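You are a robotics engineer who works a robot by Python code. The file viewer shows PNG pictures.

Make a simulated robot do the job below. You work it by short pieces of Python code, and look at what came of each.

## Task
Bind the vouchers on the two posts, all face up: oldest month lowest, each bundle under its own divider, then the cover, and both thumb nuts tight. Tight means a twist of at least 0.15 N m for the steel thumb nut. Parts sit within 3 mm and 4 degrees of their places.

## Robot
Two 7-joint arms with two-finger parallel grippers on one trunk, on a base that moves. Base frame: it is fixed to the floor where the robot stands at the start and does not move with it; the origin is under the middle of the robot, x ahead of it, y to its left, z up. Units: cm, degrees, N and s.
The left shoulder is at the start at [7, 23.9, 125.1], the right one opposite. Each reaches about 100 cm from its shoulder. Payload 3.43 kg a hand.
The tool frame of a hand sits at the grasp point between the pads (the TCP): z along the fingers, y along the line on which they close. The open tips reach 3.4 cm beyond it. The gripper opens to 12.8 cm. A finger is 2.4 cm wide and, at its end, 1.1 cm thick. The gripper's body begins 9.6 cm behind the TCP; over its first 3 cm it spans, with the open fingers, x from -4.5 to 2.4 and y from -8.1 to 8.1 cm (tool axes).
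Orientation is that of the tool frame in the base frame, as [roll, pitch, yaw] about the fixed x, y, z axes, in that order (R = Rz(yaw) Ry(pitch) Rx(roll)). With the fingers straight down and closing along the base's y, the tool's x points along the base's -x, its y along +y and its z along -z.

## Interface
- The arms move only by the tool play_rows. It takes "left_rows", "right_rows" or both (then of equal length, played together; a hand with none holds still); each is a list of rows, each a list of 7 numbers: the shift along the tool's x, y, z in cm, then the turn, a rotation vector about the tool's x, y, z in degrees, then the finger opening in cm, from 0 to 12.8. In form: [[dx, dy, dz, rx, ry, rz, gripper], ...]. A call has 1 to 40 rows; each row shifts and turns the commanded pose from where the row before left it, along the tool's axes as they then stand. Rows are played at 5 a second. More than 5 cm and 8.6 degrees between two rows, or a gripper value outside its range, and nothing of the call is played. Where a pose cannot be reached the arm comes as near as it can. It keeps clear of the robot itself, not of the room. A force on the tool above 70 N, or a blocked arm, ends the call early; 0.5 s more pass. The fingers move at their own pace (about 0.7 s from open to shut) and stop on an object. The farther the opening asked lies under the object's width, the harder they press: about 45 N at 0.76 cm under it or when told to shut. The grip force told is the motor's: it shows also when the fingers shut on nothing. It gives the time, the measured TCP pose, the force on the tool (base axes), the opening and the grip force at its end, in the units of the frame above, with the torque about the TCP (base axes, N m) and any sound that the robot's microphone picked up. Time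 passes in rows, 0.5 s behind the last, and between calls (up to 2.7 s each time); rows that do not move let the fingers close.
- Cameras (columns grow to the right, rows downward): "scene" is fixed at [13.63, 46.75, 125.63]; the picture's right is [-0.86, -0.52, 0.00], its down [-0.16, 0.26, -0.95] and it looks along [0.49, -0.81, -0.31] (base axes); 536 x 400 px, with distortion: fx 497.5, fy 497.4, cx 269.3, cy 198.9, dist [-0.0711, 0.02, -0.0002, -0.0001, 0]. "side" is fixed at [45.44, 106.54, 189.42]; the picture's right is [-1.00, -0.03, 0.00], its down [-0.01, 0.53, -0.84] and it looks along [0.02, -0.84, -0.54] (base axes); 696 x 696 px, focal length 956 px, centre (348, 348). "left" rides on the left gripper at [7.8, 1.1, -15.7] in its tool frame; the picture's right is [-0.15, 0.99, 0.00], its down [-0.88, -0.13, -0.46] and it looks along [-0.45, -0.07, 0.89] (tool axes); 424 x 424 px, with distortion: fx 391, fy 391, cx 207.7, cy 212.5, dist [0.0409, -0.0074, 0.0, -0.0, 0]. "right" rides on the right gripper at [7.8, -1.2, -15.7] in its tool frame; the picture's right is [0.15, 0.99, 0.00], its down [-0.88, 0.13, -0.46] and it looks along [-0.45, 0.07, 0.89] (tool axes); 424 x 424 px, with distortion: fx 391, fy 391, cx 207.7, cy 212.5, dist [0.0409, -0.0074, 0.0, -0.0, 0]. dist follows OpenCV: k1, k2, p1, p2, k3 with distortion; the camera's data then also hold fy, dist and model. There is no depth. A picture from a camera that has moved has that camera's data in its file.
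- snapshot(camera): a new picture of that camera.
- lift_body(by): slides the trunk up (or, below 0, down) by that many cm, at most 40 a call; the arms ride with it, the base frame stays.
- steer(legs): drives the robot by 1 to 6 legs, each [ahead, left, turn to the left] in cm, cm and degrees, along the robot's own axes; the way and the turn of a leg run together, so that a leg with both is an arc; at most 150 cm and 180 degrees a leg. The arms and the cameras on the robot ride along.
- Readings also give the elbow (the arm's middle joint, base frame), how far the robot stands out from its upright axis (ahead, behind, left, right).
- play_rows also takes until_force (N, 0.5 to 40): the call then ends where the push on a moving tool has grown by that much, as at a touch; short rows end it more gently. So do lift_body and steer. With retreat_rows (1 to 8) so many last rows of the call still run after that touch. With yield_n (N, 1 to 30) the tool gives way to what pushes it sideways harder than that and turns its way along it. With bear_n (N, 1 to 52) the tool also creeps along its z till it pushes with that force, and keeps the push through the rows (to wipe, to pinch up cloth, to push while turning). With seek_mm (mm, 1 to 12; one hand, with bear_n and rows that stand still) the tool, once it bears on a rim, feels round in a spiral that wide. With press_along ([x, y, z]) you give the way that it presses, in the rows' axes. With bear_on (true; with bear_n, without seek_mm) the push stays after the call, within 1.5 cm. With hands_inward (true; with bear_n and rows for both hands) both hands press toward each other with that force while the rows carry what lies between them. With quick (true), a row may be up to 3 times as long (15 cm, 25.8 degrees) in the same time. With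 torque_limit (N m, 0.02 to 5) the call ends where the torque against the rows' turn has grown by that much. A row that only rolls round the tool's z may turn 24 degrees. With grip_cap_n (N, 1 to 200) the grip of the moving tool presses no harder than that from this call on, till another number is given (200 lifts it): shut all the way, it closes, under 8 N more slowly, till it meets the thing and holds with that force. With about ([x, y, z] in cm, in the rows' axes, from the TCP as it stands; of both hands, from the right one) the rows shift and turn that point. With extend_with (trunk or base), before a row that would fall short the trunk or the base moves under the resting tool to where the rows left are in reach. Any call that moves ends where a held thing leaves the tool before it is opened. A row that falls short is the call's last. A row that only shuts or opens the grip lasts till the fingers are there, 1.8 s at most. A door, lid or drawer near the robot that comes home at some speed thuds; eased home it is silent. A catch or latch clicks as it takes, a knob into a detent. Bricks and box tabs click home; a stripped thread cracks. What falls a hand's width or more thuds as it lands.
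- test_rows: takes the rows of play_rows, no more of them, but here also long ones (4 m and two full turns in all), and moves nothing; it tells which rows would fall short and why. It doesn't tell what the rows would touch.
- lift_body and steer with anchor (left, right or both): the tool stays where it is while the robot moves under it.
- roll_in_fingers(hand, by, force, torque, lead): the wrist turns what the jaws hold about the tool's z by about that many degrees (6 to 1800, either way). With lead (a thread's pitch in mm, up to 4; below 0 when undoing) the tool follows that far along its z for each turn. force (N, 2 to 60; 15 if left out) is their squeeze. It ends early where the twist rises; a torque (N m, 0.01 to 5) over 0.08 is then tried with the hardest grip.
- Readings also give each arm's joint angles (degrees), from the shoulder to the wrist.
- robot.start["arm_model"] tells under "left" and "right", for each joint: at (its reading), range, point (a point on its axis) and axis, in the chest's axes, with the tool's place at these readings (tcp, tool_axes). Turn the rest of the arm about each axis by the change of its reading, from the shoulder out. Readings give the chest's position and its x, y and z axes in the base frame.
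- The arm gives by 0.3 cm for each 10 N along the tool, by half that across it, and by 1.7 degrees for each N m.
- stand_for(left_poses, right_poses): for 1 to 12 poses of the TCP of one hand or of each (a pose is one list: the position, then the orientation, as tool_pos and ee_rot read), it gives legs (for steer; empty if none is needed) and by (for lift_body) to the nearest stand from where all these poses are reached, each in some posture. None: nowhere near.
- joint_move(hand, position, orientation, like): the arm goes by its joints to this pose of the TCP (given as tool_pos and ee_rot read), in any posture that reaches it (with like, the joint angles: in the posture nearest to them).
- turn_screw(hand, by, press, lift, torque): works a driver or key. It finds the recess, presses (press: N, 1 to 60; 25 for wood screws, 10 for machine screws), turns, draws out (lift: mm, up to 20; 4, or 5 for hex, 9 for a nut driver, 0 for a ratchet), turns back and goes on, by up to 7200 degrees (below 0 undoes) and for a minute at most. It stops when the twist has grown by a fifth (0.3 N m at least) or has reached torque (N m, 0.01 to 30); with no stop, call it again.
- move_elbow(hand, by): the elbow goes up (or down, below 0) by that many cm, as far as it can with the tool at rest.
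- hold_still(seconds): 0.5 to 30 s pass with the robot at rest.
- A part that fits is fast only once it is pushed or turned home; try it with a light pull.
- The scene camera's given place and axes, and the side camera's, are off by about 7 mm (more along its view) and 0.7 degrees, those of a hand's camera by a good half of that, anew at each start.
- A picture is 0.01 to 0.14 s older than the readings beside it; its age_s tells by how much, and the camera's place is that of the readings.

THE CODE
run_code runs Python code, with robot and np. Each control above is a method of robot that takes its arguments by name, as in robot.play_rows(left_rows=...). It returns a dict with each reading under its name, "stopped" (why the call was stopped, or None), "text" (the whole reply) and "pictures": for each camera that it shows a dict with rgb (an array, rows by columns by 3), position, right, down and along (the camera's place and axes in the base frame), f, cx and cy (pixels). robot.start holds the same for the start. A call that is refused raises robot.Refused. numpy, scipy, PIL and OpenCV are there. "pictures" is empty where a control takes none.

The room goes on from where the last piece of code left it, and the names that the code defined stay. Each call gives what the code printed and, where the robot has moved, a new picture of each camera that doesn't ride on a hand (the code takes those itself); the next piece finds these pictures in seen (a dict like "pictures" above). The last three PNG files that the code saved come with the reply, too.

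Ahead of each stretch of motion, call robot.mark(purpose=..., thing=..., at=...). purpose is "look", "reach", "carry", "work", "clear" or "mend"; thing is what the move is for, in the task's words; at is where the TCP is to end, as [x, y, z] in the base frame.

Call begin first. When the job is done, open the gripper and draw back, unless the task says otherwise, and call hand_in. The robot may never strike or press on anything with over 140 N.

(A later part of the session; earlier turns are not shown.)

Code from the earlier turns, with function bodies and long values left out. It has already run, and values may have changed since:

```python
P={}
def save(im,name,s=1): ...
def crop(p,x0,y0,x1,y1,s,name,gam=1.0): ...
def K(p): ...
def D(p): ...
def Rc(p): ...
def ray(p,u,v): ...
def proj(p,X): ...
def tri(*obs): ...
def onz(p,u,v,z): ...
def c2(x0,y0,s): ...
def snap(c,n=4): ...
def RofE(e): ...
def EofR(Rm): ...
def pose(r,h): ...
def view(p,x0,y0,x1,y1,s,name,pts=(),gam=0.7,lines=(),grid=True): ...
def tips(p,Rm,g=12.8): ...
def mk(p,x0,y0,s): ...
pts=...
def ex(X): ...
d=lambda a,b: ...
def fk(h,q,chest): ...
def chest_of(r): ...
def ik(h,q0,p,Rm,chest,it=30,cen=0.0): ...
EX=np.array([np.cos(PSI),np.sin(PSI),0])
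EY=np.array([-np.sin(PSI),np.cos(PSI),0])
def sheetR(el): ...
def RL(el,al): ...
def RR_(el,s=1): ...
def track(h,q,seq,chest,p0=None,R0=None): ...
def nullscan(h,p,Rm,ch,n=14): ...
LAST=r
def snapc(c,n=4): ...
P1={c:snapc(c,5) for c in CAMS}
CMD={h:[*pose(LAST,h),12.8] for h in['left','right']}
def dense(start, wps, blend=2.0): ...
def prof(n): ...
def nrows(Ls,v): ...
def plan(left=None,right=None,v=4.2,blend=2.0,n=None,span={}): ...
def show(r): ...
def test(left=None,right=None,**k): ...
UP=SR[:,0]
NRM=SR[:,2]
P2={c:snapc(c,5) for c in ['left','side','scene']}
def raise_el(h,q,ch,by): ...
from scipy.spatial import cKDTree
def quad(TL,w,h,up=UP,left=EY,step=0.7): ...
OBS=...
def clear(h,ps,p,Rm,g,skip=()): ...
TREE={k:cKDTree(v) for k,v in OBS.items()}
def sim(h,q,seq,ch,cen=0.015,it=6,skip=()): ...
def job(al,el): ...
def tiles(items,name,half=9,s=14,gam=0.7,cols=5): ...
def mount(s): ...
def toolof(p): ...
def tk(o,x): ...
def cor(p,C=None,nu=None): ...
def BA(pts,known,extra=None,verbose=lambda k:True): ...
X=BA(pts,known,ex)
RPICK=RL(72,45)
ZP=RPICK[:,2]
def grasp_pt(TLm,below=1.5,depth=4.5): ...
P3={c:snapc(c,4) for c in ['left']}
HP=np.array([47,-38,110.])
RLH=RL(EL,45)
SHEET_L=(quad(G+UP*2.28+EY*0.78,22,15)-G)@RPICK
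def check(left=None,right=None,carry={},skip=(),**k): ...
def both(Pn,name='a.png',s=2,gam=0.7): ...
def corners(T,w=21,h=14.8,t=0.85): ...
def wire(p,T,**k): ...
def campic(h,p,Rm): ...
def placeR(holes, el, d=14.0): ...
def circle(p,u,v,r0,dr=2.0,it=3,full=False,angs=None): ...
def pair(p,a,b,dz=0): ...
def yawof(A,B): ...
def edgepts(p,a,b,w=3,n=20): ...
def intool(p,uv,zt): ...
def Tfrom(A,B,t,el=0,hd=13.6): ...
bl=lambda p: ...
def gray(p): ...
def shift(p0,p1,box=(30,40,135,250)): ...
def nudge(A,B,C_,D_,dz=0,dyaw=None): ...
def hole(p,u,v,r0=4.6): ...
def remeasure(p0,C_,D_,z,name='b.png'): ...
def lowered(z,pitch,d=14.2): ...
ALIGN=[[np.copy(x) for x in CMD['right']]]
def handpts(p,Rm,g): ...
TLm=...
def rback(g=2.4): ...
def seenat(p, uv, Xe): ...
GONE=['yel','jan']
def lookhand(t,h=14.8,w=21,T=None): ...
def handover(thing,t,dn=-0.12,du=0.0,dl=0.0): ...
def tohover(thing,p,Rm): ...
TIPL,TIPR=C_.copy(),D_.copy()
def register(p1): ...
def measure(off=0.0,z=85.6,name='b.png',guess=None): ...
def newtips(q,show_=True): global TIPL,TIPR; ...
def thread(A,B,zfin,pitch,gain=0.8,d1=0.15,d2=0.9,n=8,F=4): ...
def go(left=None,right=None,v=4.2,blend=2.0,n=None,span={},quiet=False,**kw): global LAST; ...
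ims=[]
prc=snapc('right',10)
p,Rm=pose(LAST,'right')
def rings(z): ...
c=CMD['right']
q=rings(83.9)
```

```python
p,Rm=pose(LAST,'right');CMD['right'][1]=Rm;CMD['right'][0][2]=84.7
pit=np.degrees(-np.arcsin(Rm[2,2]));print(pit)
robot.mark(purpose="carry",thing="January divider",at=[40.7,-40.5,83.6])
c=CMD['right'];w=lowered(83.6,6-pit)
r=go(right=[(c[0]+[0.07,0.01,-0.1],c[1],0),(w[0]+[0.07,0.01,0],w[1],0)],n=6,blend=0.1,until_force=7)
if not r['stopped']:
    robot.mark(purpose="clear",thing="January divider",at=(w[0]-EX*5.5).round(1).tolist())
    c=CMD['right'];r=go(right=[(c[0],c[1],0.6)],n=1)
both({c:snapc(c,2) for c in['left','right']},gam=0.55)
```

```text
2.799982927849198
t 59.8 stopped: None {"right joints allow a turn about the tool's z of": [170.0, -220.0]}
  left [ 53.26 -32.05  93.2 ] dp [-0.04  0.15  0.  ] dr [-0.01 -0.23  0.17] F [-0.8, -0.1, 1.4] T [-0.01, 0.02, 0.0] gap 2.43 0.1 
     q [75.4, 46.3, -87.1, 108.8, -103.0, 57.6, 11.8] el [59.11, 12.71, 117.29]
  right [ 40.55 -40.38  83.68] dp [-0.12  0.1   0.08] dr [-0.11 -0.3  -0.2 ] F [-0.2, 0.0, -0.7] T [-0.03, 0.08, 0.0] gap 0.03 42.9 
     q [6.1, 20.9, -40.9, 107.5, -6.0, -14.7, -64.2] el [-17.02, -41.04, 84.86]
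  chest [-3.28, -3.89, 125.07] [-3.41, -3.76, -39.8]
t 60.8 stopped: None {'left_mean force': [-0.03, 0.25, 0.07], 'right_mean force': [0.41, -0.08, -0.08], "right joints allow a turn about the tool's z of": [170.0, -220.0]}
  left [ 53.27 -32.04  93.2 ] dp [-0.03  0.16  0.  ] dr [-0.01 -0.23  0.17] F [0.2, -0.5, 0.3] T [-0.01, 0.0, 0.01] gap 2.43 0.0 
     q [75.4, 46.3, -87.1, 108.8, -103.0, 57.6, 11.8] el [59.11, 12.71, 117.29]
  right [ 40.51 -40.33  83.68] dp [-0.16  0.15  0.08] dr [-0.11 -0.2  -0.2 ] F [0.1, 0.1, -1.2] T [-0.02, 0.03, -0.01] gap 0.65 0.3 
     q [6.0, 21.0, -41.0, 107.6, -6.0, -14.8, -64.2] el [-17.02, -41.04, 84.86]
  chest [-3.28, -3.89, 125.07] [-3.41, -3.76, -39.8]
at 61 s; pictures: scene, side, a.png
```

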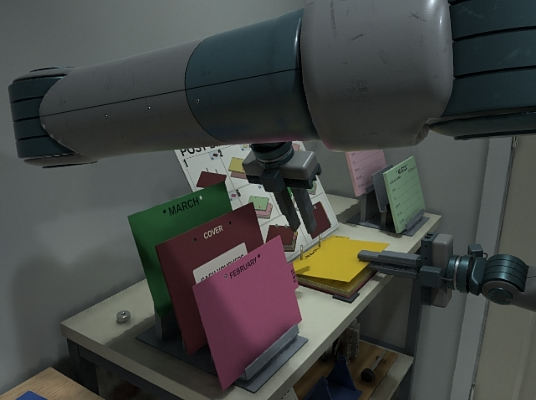

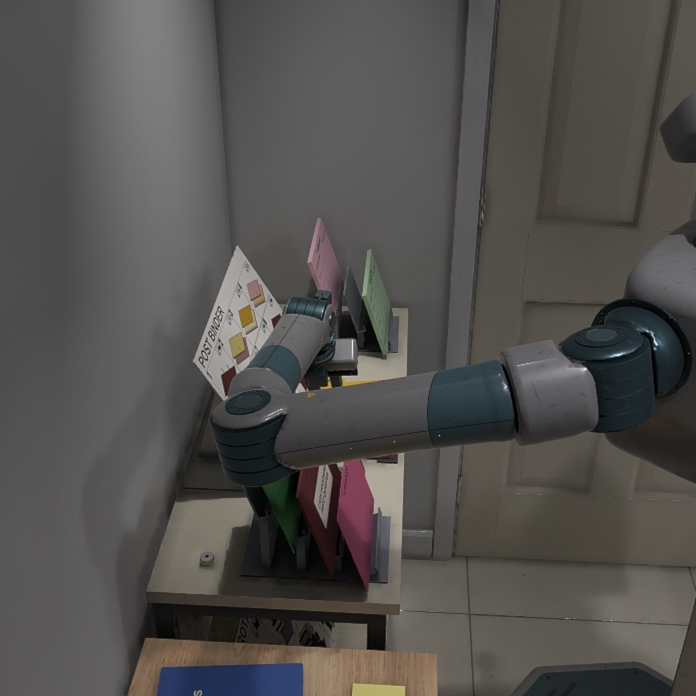

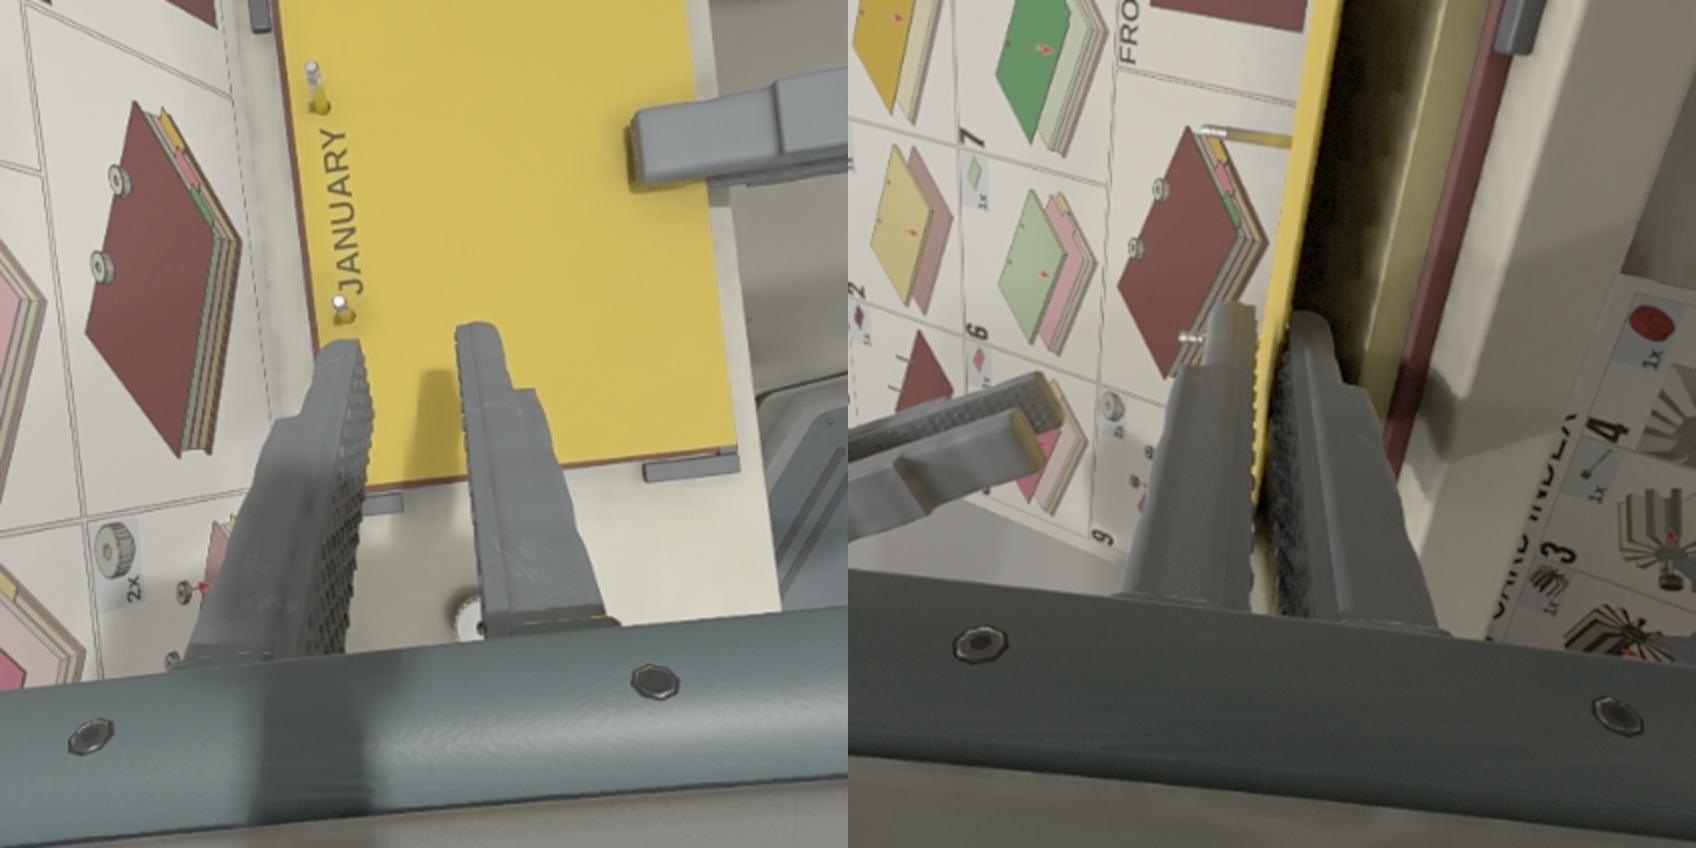

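```python
L6=mk(P3['left'],0,0,2)
for k,o in{'pink TLf':L6(109,371),'pink TLb':L6(50,375),'yel TLf':L6(429,438),'yel TLb':L6(385,443),'grn TLf':L6(604,476),'grn TLb':L6(568,481)}.items():
    pts[k].append(o);X[k]=tri(*[(cor(a[0]),a[1],a[2]) for a in pts[k]+[o]*2+[b for b in pts[k] if b[0] is P2['left']]*2])[0];print(k,X[k])
y_=(X['yel TLf']+X['yel TLb'])/2
for k in('pink','grn'): TLm[k]=np.array([52.8,-63.45,98.45])+(X[k+' TLf']+X[k+' TLb'])/2-y_;print(k,TLm[k])
G=grasp_pt(TLm['pink'])
wl=[([55,-46,103],RL(76,50),2.4),(G-ZP*7.5,RPICK,2.4)]
check(wl,rback(),skip=GONE,blend={'left':3,'right':0.7},n=16)
```

```text
pink TLf [ 57.85 -63.54 102.25]
pink TLb [ 58.64 -63.49 102.23]
yel TLf [ 52.34 -63.37  98.59]
yel TLb [ 53.19 -63.32  98.53]
grn TLf [ 46.88 -63.06  95.05]
grn TLb [ 47.73 -63.05  94.93]
pink [ 58.28 -63.62 102.13]
grn [ 47.34 -63.16  94.88]
left 16 rows q [ 80.  14. -73.  52. -78.  57. -16.] err 0.000 j6 54 57 elbow [ 54. -11. 119.] [((2.8, 16), 'pink/finger'), ((4.1, 0), 'mar/body'), ((5.2, 0), 'cov/body'), ((5.8, 16), 'sign/body'), ((6.2, 0), 'mar/arm')]
right 16 rows q [ -2.  18. -21. 108.  -5.  29. -64.] err 0.000 j6 -14 28 elbow [-20. -37.  84.] [((14.4, 0), 'sign/finger'), ((18.9, 15), 'grn/finger'), ((21.0, 1), 'feb/finger'), ((21.7, 16), 'grn/body'), ((21.8, 0), 'grn/arm')]
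between hands [10.2 10.5 11.6 13.3 15.1 15.4 15.8 16.3 16.9 17.8 18.9 19.9 21.  22.2
 22.9 23.4 23.5]
every row is in reach
at 61 s; pictures: scene, side
```

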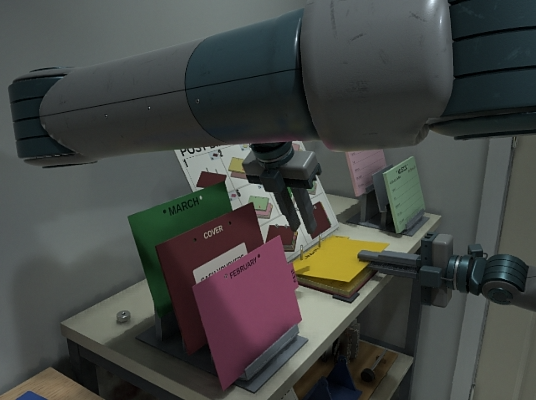

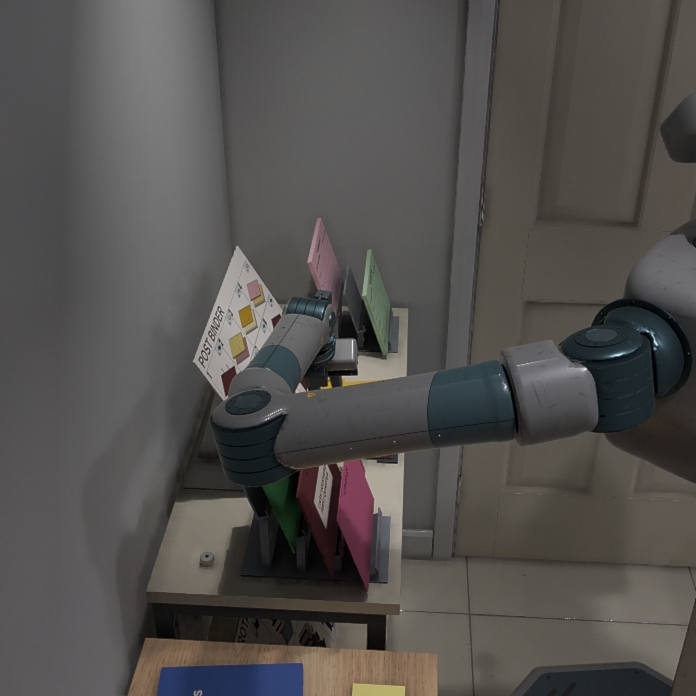

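```python
G=grasp_pt(TLm['pink'])+NRM*0.06
wl=[([55,-46,103],RL(76,50),2.4),(G-ZP*8,RPICK,2.4),(G,RPICK,2.4)]
robot.mark(purpose="reach",thing="February bundle",at=G.round(1).tolist())
r=go(wl,rback(2.8),blend={'left':1.5,'right':0.7},n=19)
P8={c:snapc(c,3) for c in['left','scene']}
view(P8['left'],0,0,424,424,2,'a.png');view(P8['scene'],270,215,420,315,6,'b.png')
```

```text
t 66.0 stopped: None {"left joints allow a turn about the tool's z of": [140.0, -200.0], "right joints allow a turn about the tool's z of": [300.0, -150.0]}
  left [ 57.58 -64.23 100.13] dp [0.09 0.14 0.15] dr [ 0.13 -0.26  0.18] F [-0.2, -1.2, 0.5] T [-0.03, -0.03, -0.02] gap 2.43 0.2 
     q [77.5, 4.6, -71.2, 39.1, -78.7, 54.8, -23.1] el [49.86, -16.35, 116.83]
  right [ 31.5  -47.08  99.55] dp [-0.05  0.05  0.12] dr [-0.22 -0.39  0.  ] F [0.4, 0.8, -0.6] T [0.02, 0.01, 0.0] gap 2.88 0.0 
     q [-2.4, 18.4, -21.3, 108.4, -4.4, 28.8, -64.9] el [-20.41, -36.88, 83.91]
  chest [-3.27, -4.07, 125.07] [-3.41, -3.76, -39.8]
at 66 s; pictures: scene, side, a.png, b.png
```

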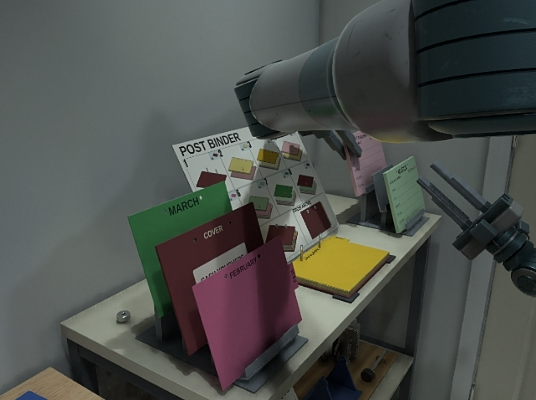

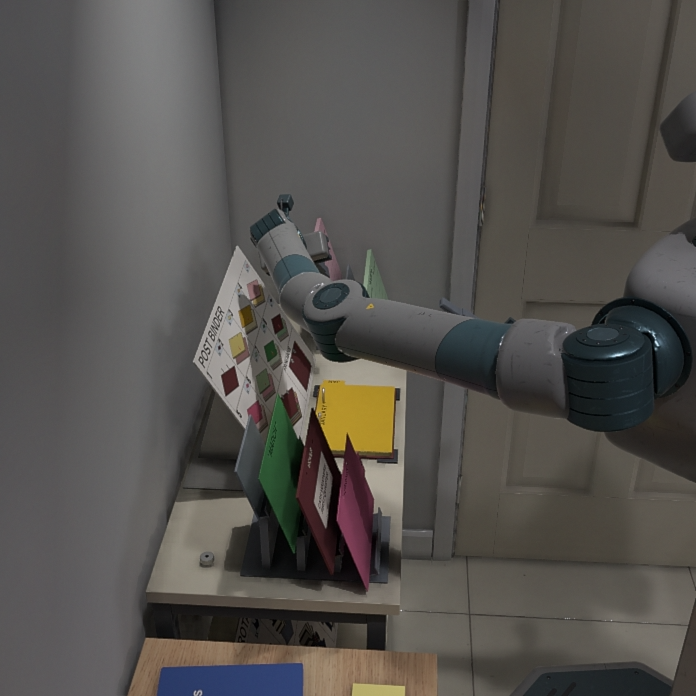

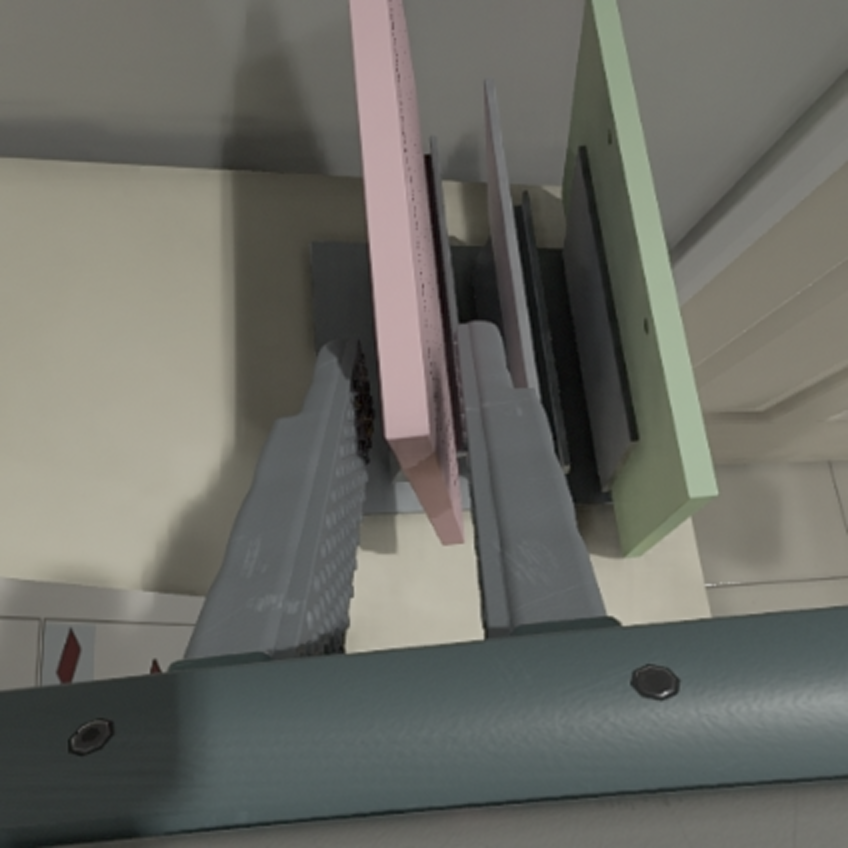

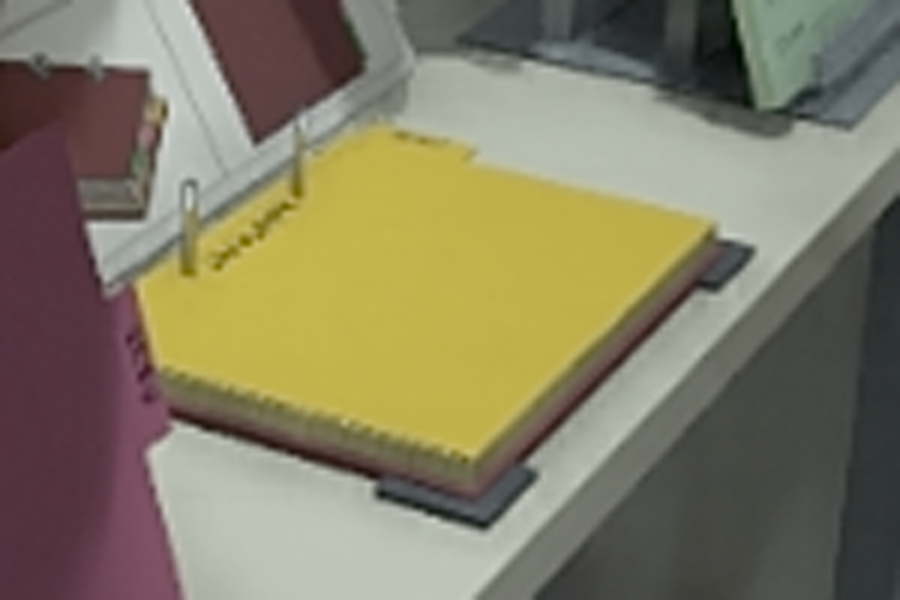

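```python
for i,k in enumerate(['grn','yel','pink']):
    OBS['rk'+k]=quad(np.array([47.34,-63.16,94.88])+i*np.array([5.48,-.22,3.63])-NRM*0.55-UP*5.5-EY*3.3,14.4,9.5);TREE['rk'+k]=cKDTree(OBS['rk'+k])
r=go(left=[(G,RPICK,0)],n=1)
GONE=['yel','jan','pink']
wl=[(G+UP*2.5+NRM*0.4,RPICK,0),(G+UP*8.5+EY*6+NRM*1.2,RPICK,0),(HP+[2,-5,0.5],RL(40,45),0),(HP,RLH,0)]
check(wl,[tuple(CMD['right'])],carry={'left':SHEET_L},skip=GONE+['rkpink'],blend=1.2,v=3.0)
```

```text
t 66.5 stopped: None {'left_mean force': [-1.55, 0.12, 0.86], 'right_mean force': [0.2, 0.16, -0.17], "left joints allow a turn about the tool's z of": [140.0, -200.0]}
  left [ 57.44 -64.25 100.07] dp [-0.05  0.12  0.09] dr [0.27 0.01 0.08] F [-2.0, 0.3, 1.3] T [0.0, 0.07, -0.04] gap 0.86 44.8 
     q [77.5, 4.4, -71.0, 38.8, -78.5, 55.1, -23.3] el [49.42, -16.72, 116.83]
  right [ 31.46 -47.14  99.55] dp [-0.09 -0.01  0.12] dr [-0.22 -0.39  0.  ] F [0.0, 0.1, -0.3] T [0.05, 0.0, 0.05] gap 2.88 0.1 
     q [-2.4, 18.4, -21.2, 108.3, -4.4, 28.9, -64.9] el [-20.41, -36.88, 83.91]
  chest [-3.34, -3.96, 125.18] [-3.41, -3.75, -39.8]
left 15 rows q [ 66.  43. -62.  99. -59.  55.  12.] err 0.000 j6 54 59 elbow [ 58.  11. 113.] [((2.8, 3), 'rkyel/sheet'), ((3.7, 8), 'grn/sheet'), ((4.8, 0), 'sign/body'), ((5.2, 12), 'mar/arm'), ((5.7, 0), 'rkyel/finger')]
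right 15 rows q [ -2.  19. -21. 107.  -4.  29. -65.] err 0.000 j6 29 29 elbow [-20. -37.  84.] [((18.8, 15), 'grn/finger'), ((21.7, 0), 'grn/body'), ((22.9, 0), 'rkgrn/finger'), ((24.7, 15), 'rkgrn/body'), ((24.8, 0), 'rkyel/finger')]
between hands [20.7 21.  21.8 22.7 22.7 21.3 18.2 14.9 11.9  9.3  6.9  5.   3.9  3.5
  3.4  3.4]
every row is in reach
at 67 s; pictures: scene, side
```

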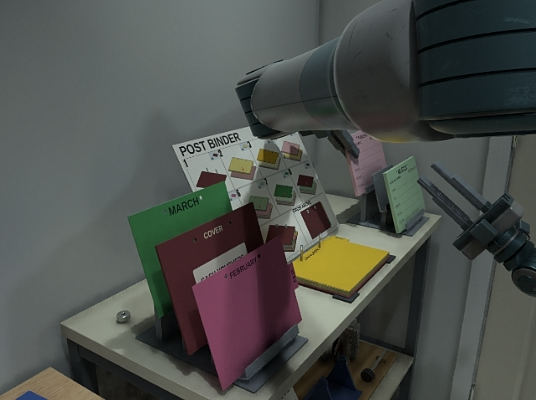

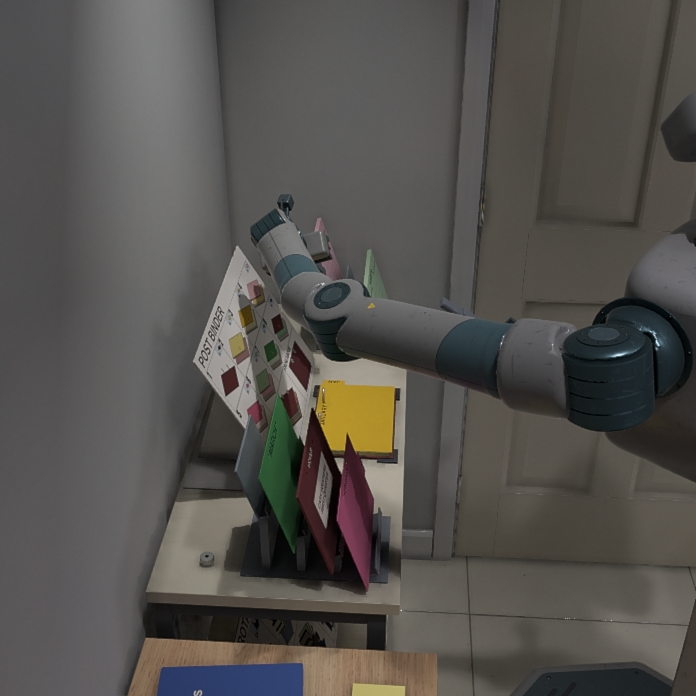

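```python
robot.mark(purpose="carry",thing="February bundle",at=HP.tolist())
r=go(wl,blend=1.2,v=3.0)
Pn=lookhand(0.82)
```

```text
t 70.7 stopped: None {"left joints allow a turn about the tool's z of": [190.0, -230.0]}
  left [ 46.82 -37.75 109.98] dp [-0.18  0.25 -0.02] dr [ 0.2  -0.38  0.16] F [0.1, -0.3, -1.7] T [0.23, -0.08, -0.04] gap 0.86 45.3 
     q [66.6, 43.6, -63.2, 100.9, -58.5, 53.7, 12.5] el [58.11, 11.83, 113.38]
  right [ 31.57 -47.02  99.55] dp [0.02 0.11 0.12] dr [-0.21 -0.29  0.  ] F [0.8, 0.2, 0.0] T [-0.01, 0.0, 0.04] gap 2.88 0.0 
     q [-2.4, 18.4, -21.3, 108.2, -4.4, 29.0, -64.9] el [-20.81, -36.83, 84.18]
  chest [-3.31, -3.86, 125.05] [-3.41, -3.76, -39.8]
at 71 s; pictures: scene, side, a.png
```

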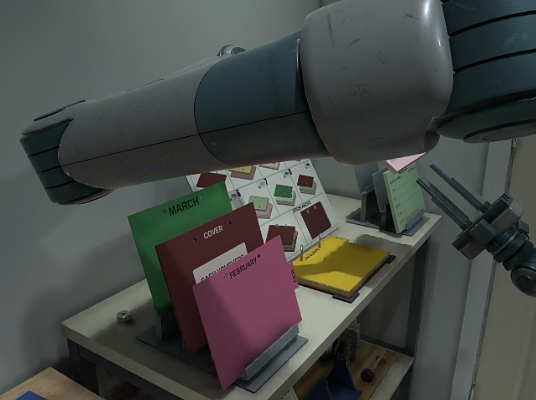

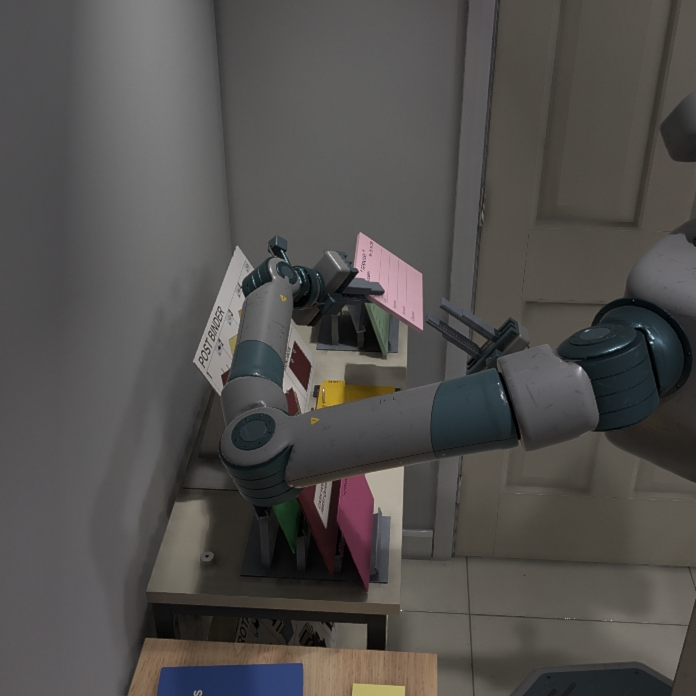

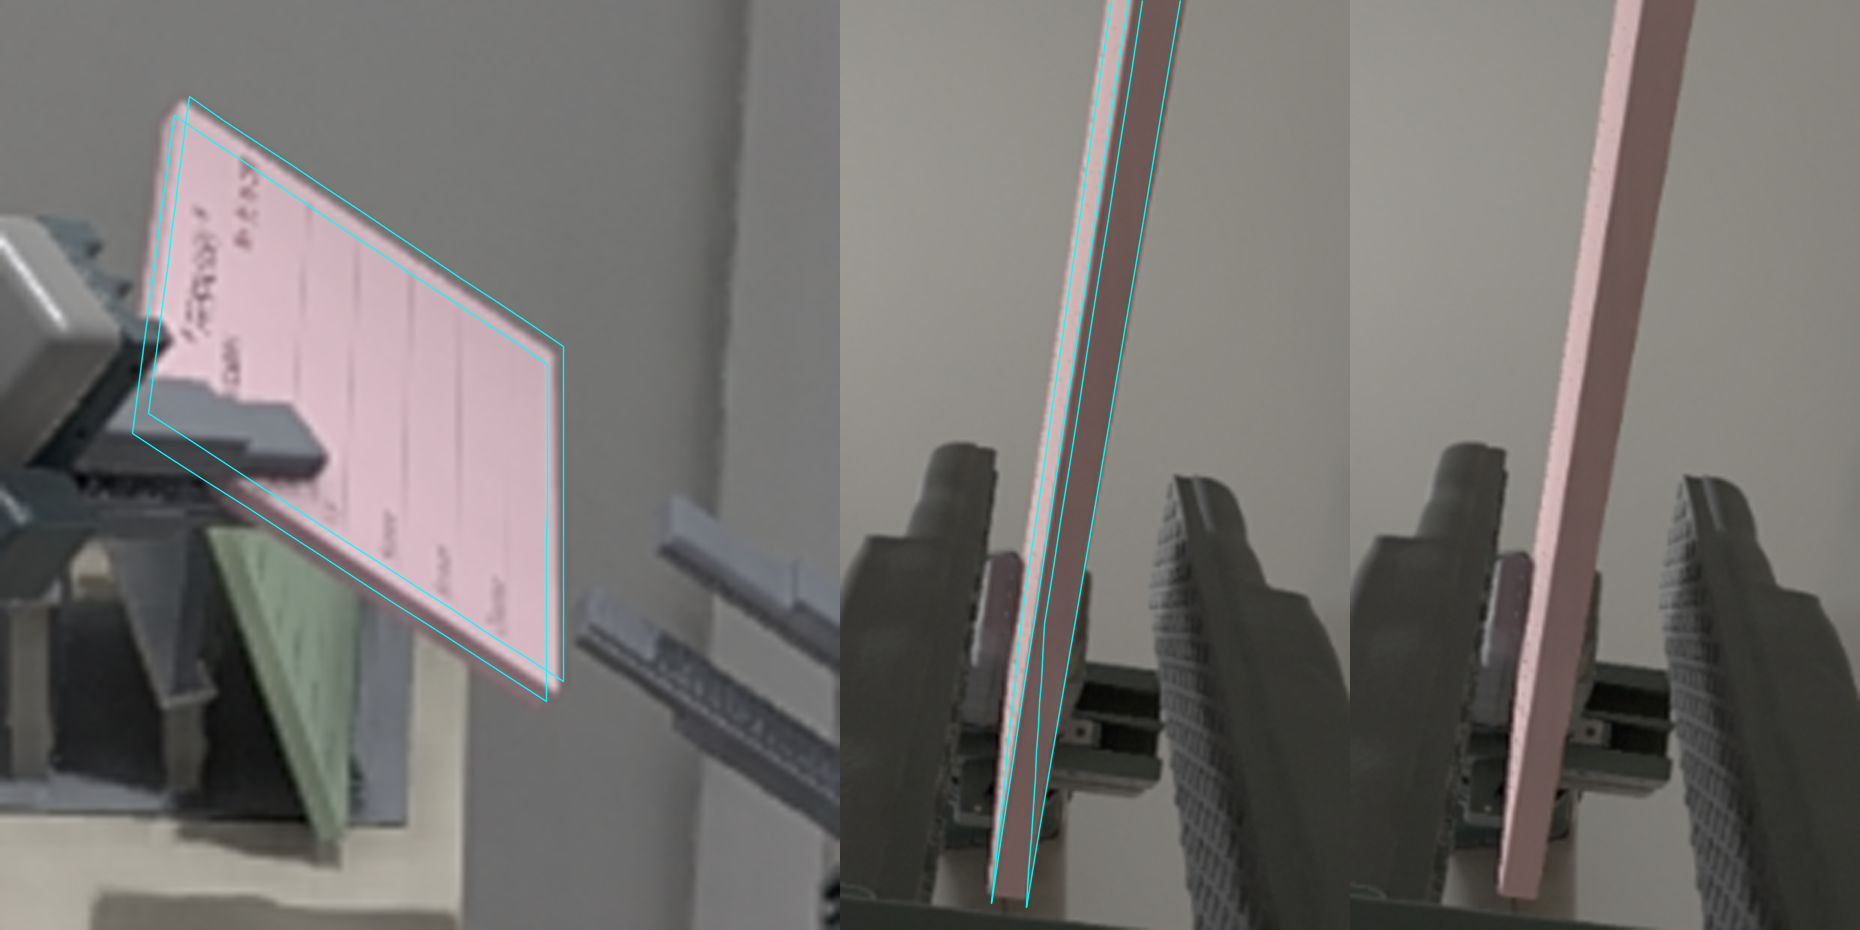

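```python
handover("February bundle",0.82,du=0.0)
r=tohover("February bundle",np.array([40.7,-40.65,86.1])-EX*1.9,ALIGN[0][1])
A,B,q=measure(1.9,86.2);newtips(q)
```

```text
t 73.7 stopped: None {'left_mean force': [-0.5, 0.13, -0.99], 'right_mean force': [0.65, -0.21, -0.04], "right joints allow a turn about the tool's z of": [300.0, -150.0]}
  left [ 46.78 -37.76 110.02] dp [-0.22  0.24  0.02] dr [ 0.01 -0.29  0.08] F [-1.3, -0.4, -1.1] T [0.12, -0.01, -0.09] gap 0.86 44.8 
     q [66.5, 43.6, -63.1, 100.8, -58.3, 53.8, 12.3] el [58.38, 11.36, 113.41]
  right [ 35.9  -47.26 102.65] dp [-0.22  0.05  0.16] dr [-0.11 -0.3   0.1 ] F [1.3, -0.4, 0.4] T [-0.07, 0.19, -0.06] gap 0.82 45.1 
     q [3.6, 15.9, -23.2, 107.9, -5.2, 23.1, -64.0] el [-16.0, -37.9, 83.73]
  chest [-3.29, -3.85, 125.05] [-3.41, -3.76, -39.8]
t 74.2 stopped: None {'left_mean force': [-0.83, -0.25, -0.31], 'right_mean force': [0.5, 0.38, 0.19], "left joints allow a turn about the tool's z of": [190.0, -230.0]}
  left [ 46.93 -37.75 110.11] dp [-0.07  0.25  0.11] dr [ 0.03 -0.16  0.04] F [0.8, -1.4, -0.3] T [0.01, 0.03, 0.01] gap 2.36 0.1 
     q [66.5, 43.6, -63.0, 100.7, -58.1, 54.0, 12.1] el [58.31, 11.78, 113.29]
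  right [ 35.86 -47.26 102.64] dp [-0.26  0.05  0.15] dr [ 0.18 -0.41 -0.  ] F [-0.9, -0.2, -0.1] T [-0.01, 0.15, -0.01] gap 0.82 45.2 
     q [3.5, 15.8, -23.1, 107.9, -5.1, 23.1, -64.0] el [-16.01, -38.22, 84.1]
  chest [-3.28, -3.85, 125.05] [-3.41, -3.76, -39.8]
t 79.0 stopped: None {"left joints allow a turn about the tool's z of": [180.0, -170.0], "right joints allow a turn about the tool's z of": [210.0, -190.0]}
  left [ 53.32 -31.98  93.15] dp [ 0.02  0.22 -0.05] dr [-0.01 -0.32  0.31] F [0.3, -0.3, 0.0] T [0.04, -0.03, 0.01] gap 2.36 0.0 
     q [70.6, 46.0, -80.3, 108.9, -104.7, 61.7, 10.8] el [58.52, 12.83, 114.74]
  right [ 38.7  -40.57  86.04] dp [-0.1   0.01 -0.06] dr [-0.11 -0.2   0.15] F [-0.3, 0.0, 0.7] T [0.03, 0.19, 0.0] gap 0.82 45.0 
     q [2.4, 21.1, -37.6, 109.8, -9.1, -8.6, -63.1] el [-19.03, -39.74, 84.44]
  chest [-3.33, -3.95, 125.02] [-3.41, -3.76, -39.8]
register 15 [ 0.06  0.07  0.21  0.11  0.11 -0.01] res 0.04
[[197.96, 140.27, 4.58, 0.04], [182.73, 15.71, 4.71, 0.03]]
hole - tip  L [-1.91 -0.09  1.48]  R [-1.86 -0.12  1.48] yaw 0.38
tips [ 55.13 -36.75  84.84] [ 54.81 -44.74  84.84] moved [-0.   -0.01  0.  ] [ 0.01 -0.02  0.  ] spacing 7.99
at 79 s; pictures: scene, side, b.png, c.png
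```

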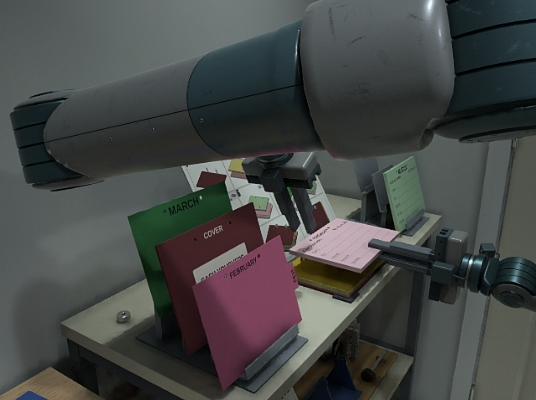

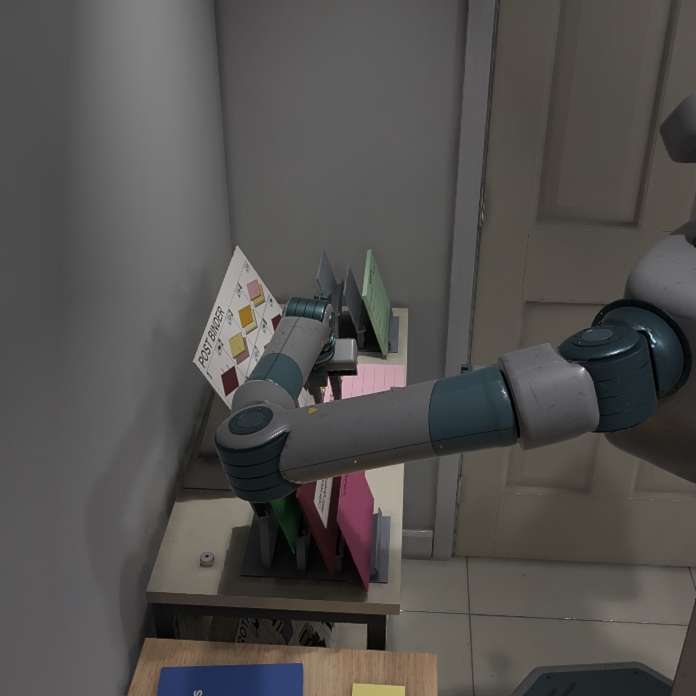

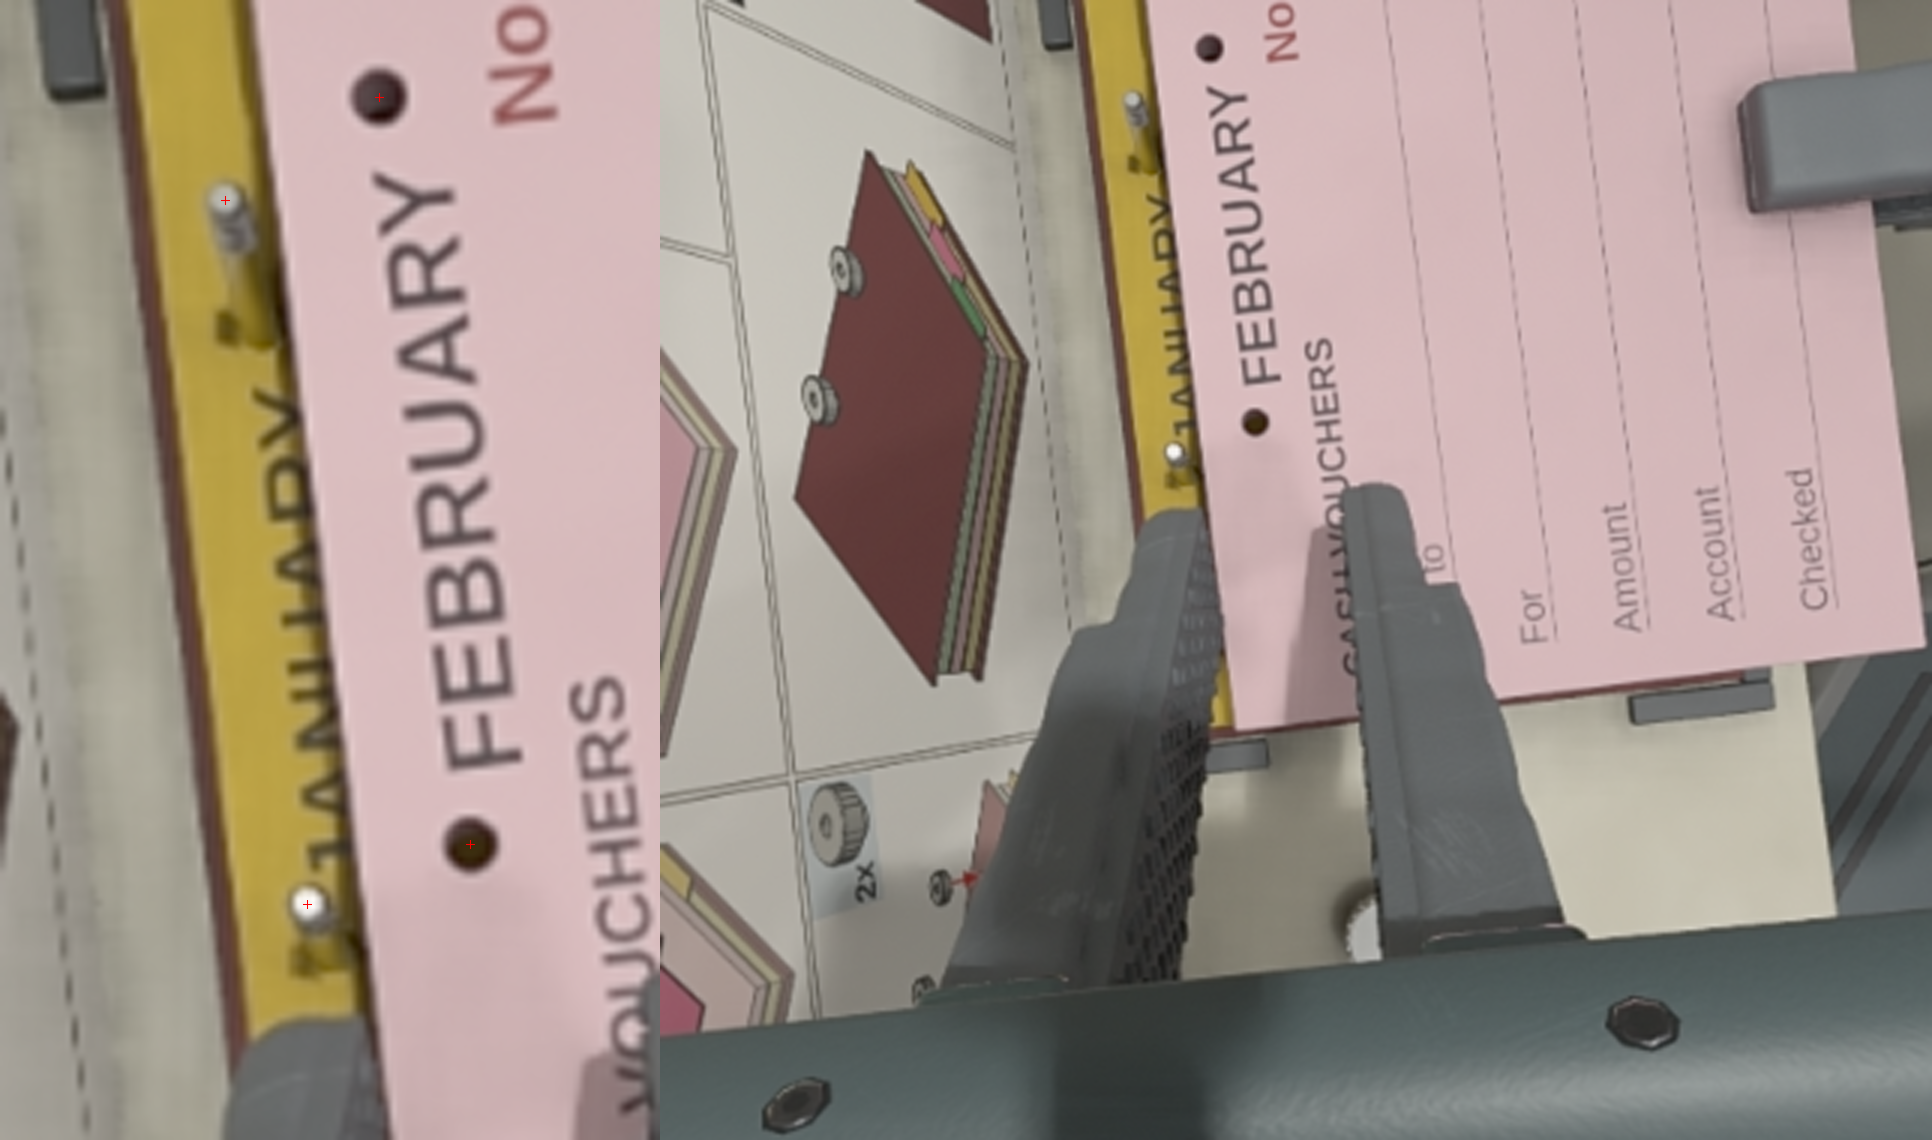

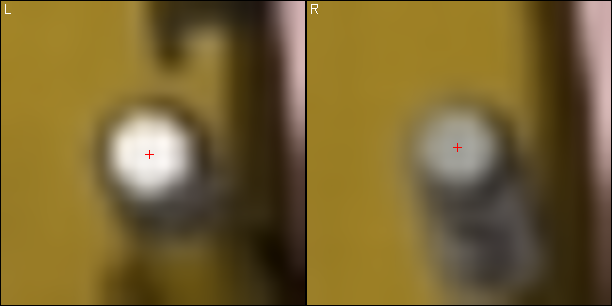

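```python
robot.mark(purpose="carry",thing="February bundle",at=[40.7,-40.5,83.8])
w=nudge(A,B,TIPL,TIPR,-0.25);w=(w[0]-EY*0.02,w[1],0)
r=go(right=[w],n=4)
A,B,q=measure(0,86.05)
```

```text
t 80.4 stopped: None {"right joints allow a turn about the tool's z of": [200.0, -190.0]}
  left [ 53.33 -31.98  93.17] dp [ 0.03  0.22 -0.03] dr [-0.01 -0.32  0.31] F [0.4, 0.2, -0.2] T [0.01, 0.0, -0.03] gap 2.36 0.0 
     q [70.6, 46.0, -80.3, 108.9, -104.7, 61.7, 10.8] el [58.52, 12.83, 114.74]
  right [ 40.47 -40.5   86.08] dp [-0.22 -0.06  0.23] dr [ 0.    0.1  -0.16] F [-1.2, 0.2, 0.4] T [-0.04, 0.22, 0.01] gap 0.82 44.7 
     q [4.1, 19.0, -38.2, 108.0, -9.6, -9.7, -63.3] el [-16.85, -39.47, 84.41]
  chest [-3.32, -3.95, 125.02] [-3.41, -3.76, -39.8]
register 15 [ 0.06  0.08  0.22  0.09  0.11 -0.02] res 0.03
[[169.34, 146.72, 4.61, 0.05], [155.14, 22.66, 4.64, 0.04]]
hole - tip  L [-0.02  0.02  1.37]  R [-0.05  0.01  1.37] yaw -0.21
at 80 s; pictures: scene, side, b.png
```

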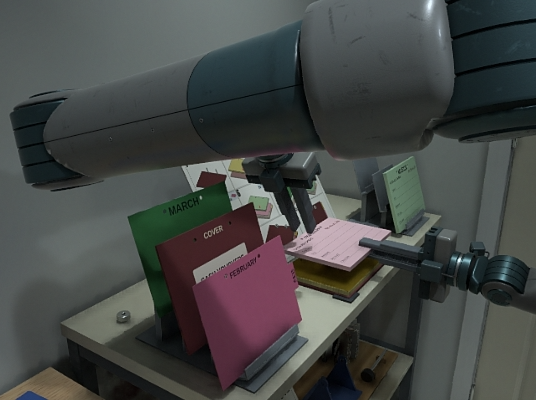

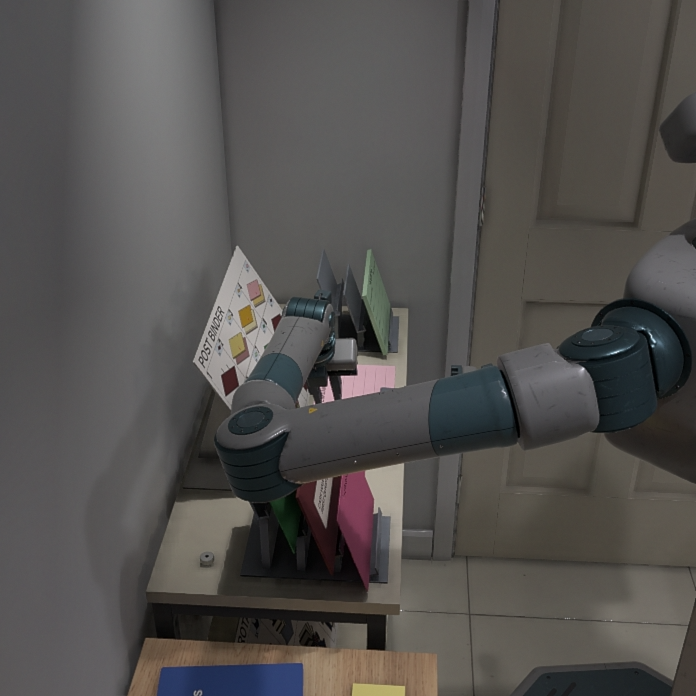

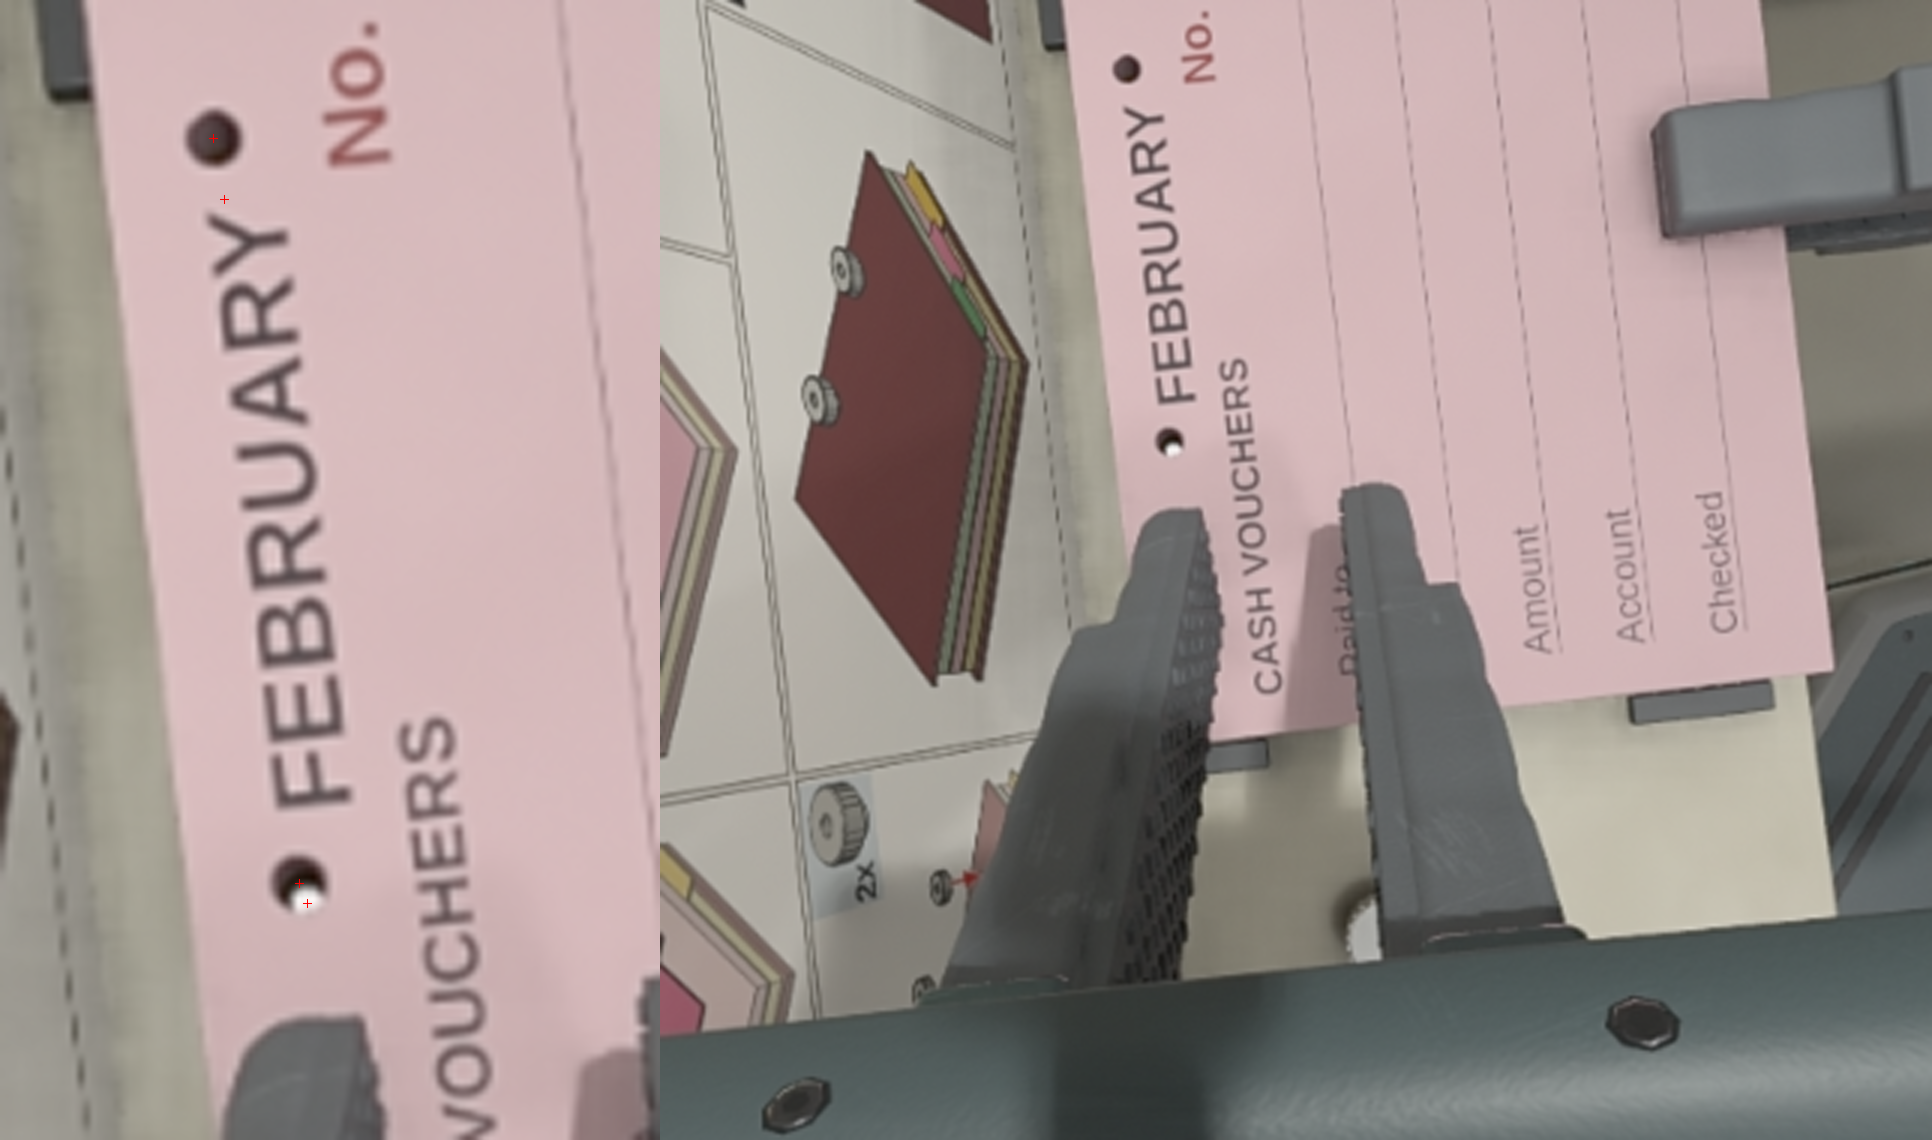

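```python
r=thread(A,B,83.8,3,gain=0.7,d1=0.25,d2=1.45,n=8,F=4)
q=snapc('left',2);both({'left':q,'right':snapc('right',2)},gam=0.55)
```

```text
t 82.5 stopped: stopped in row 7 (right hand): the force on the tool changed by as much as was asked; the commanded pose now lies on the row's line, as far along as the tool got {"right joints allow a turn about the tool's z of": [220.0, -190.0], 'stopped in row 7 (right hand)': "the force on the tool changed by as much as was asked; the commanded pose now lies on the row's line, as far along as the tool got"}
  left [ 53.31 -31.97  93.16] dp [ 0.01  0.23 -0.04] dr [-0.01 -0.32  0.31] F [1.2, -0.3, -0.4] T [-0.01, -0.02, -0.05] gap 2.36 0.0 
     q [70.6, 46.0, -80.3, 108.8, -104.7, 61.7, 10.7] el [58.52, 12.83, 114.74]
  right [ 40.6  -40.31  84.58] dp [-0.12  0.17  0.18] dr [ 0.48 -0.39 -0.21] F [-0.2, 0.8, 0.1] T [0.09, -0.08, 0.06] gap 0.82 45.0 
     q [3.5, 18.2, -37.7, 105.2, -10.1, -6.8, -63.0] el [-17.22, -38.77, 83.96]
  chest [-3.35, -3.92, 125.02] [-3.41, -3.75, -39.8]
at 82 s; pictures: scene, side, a.png
```

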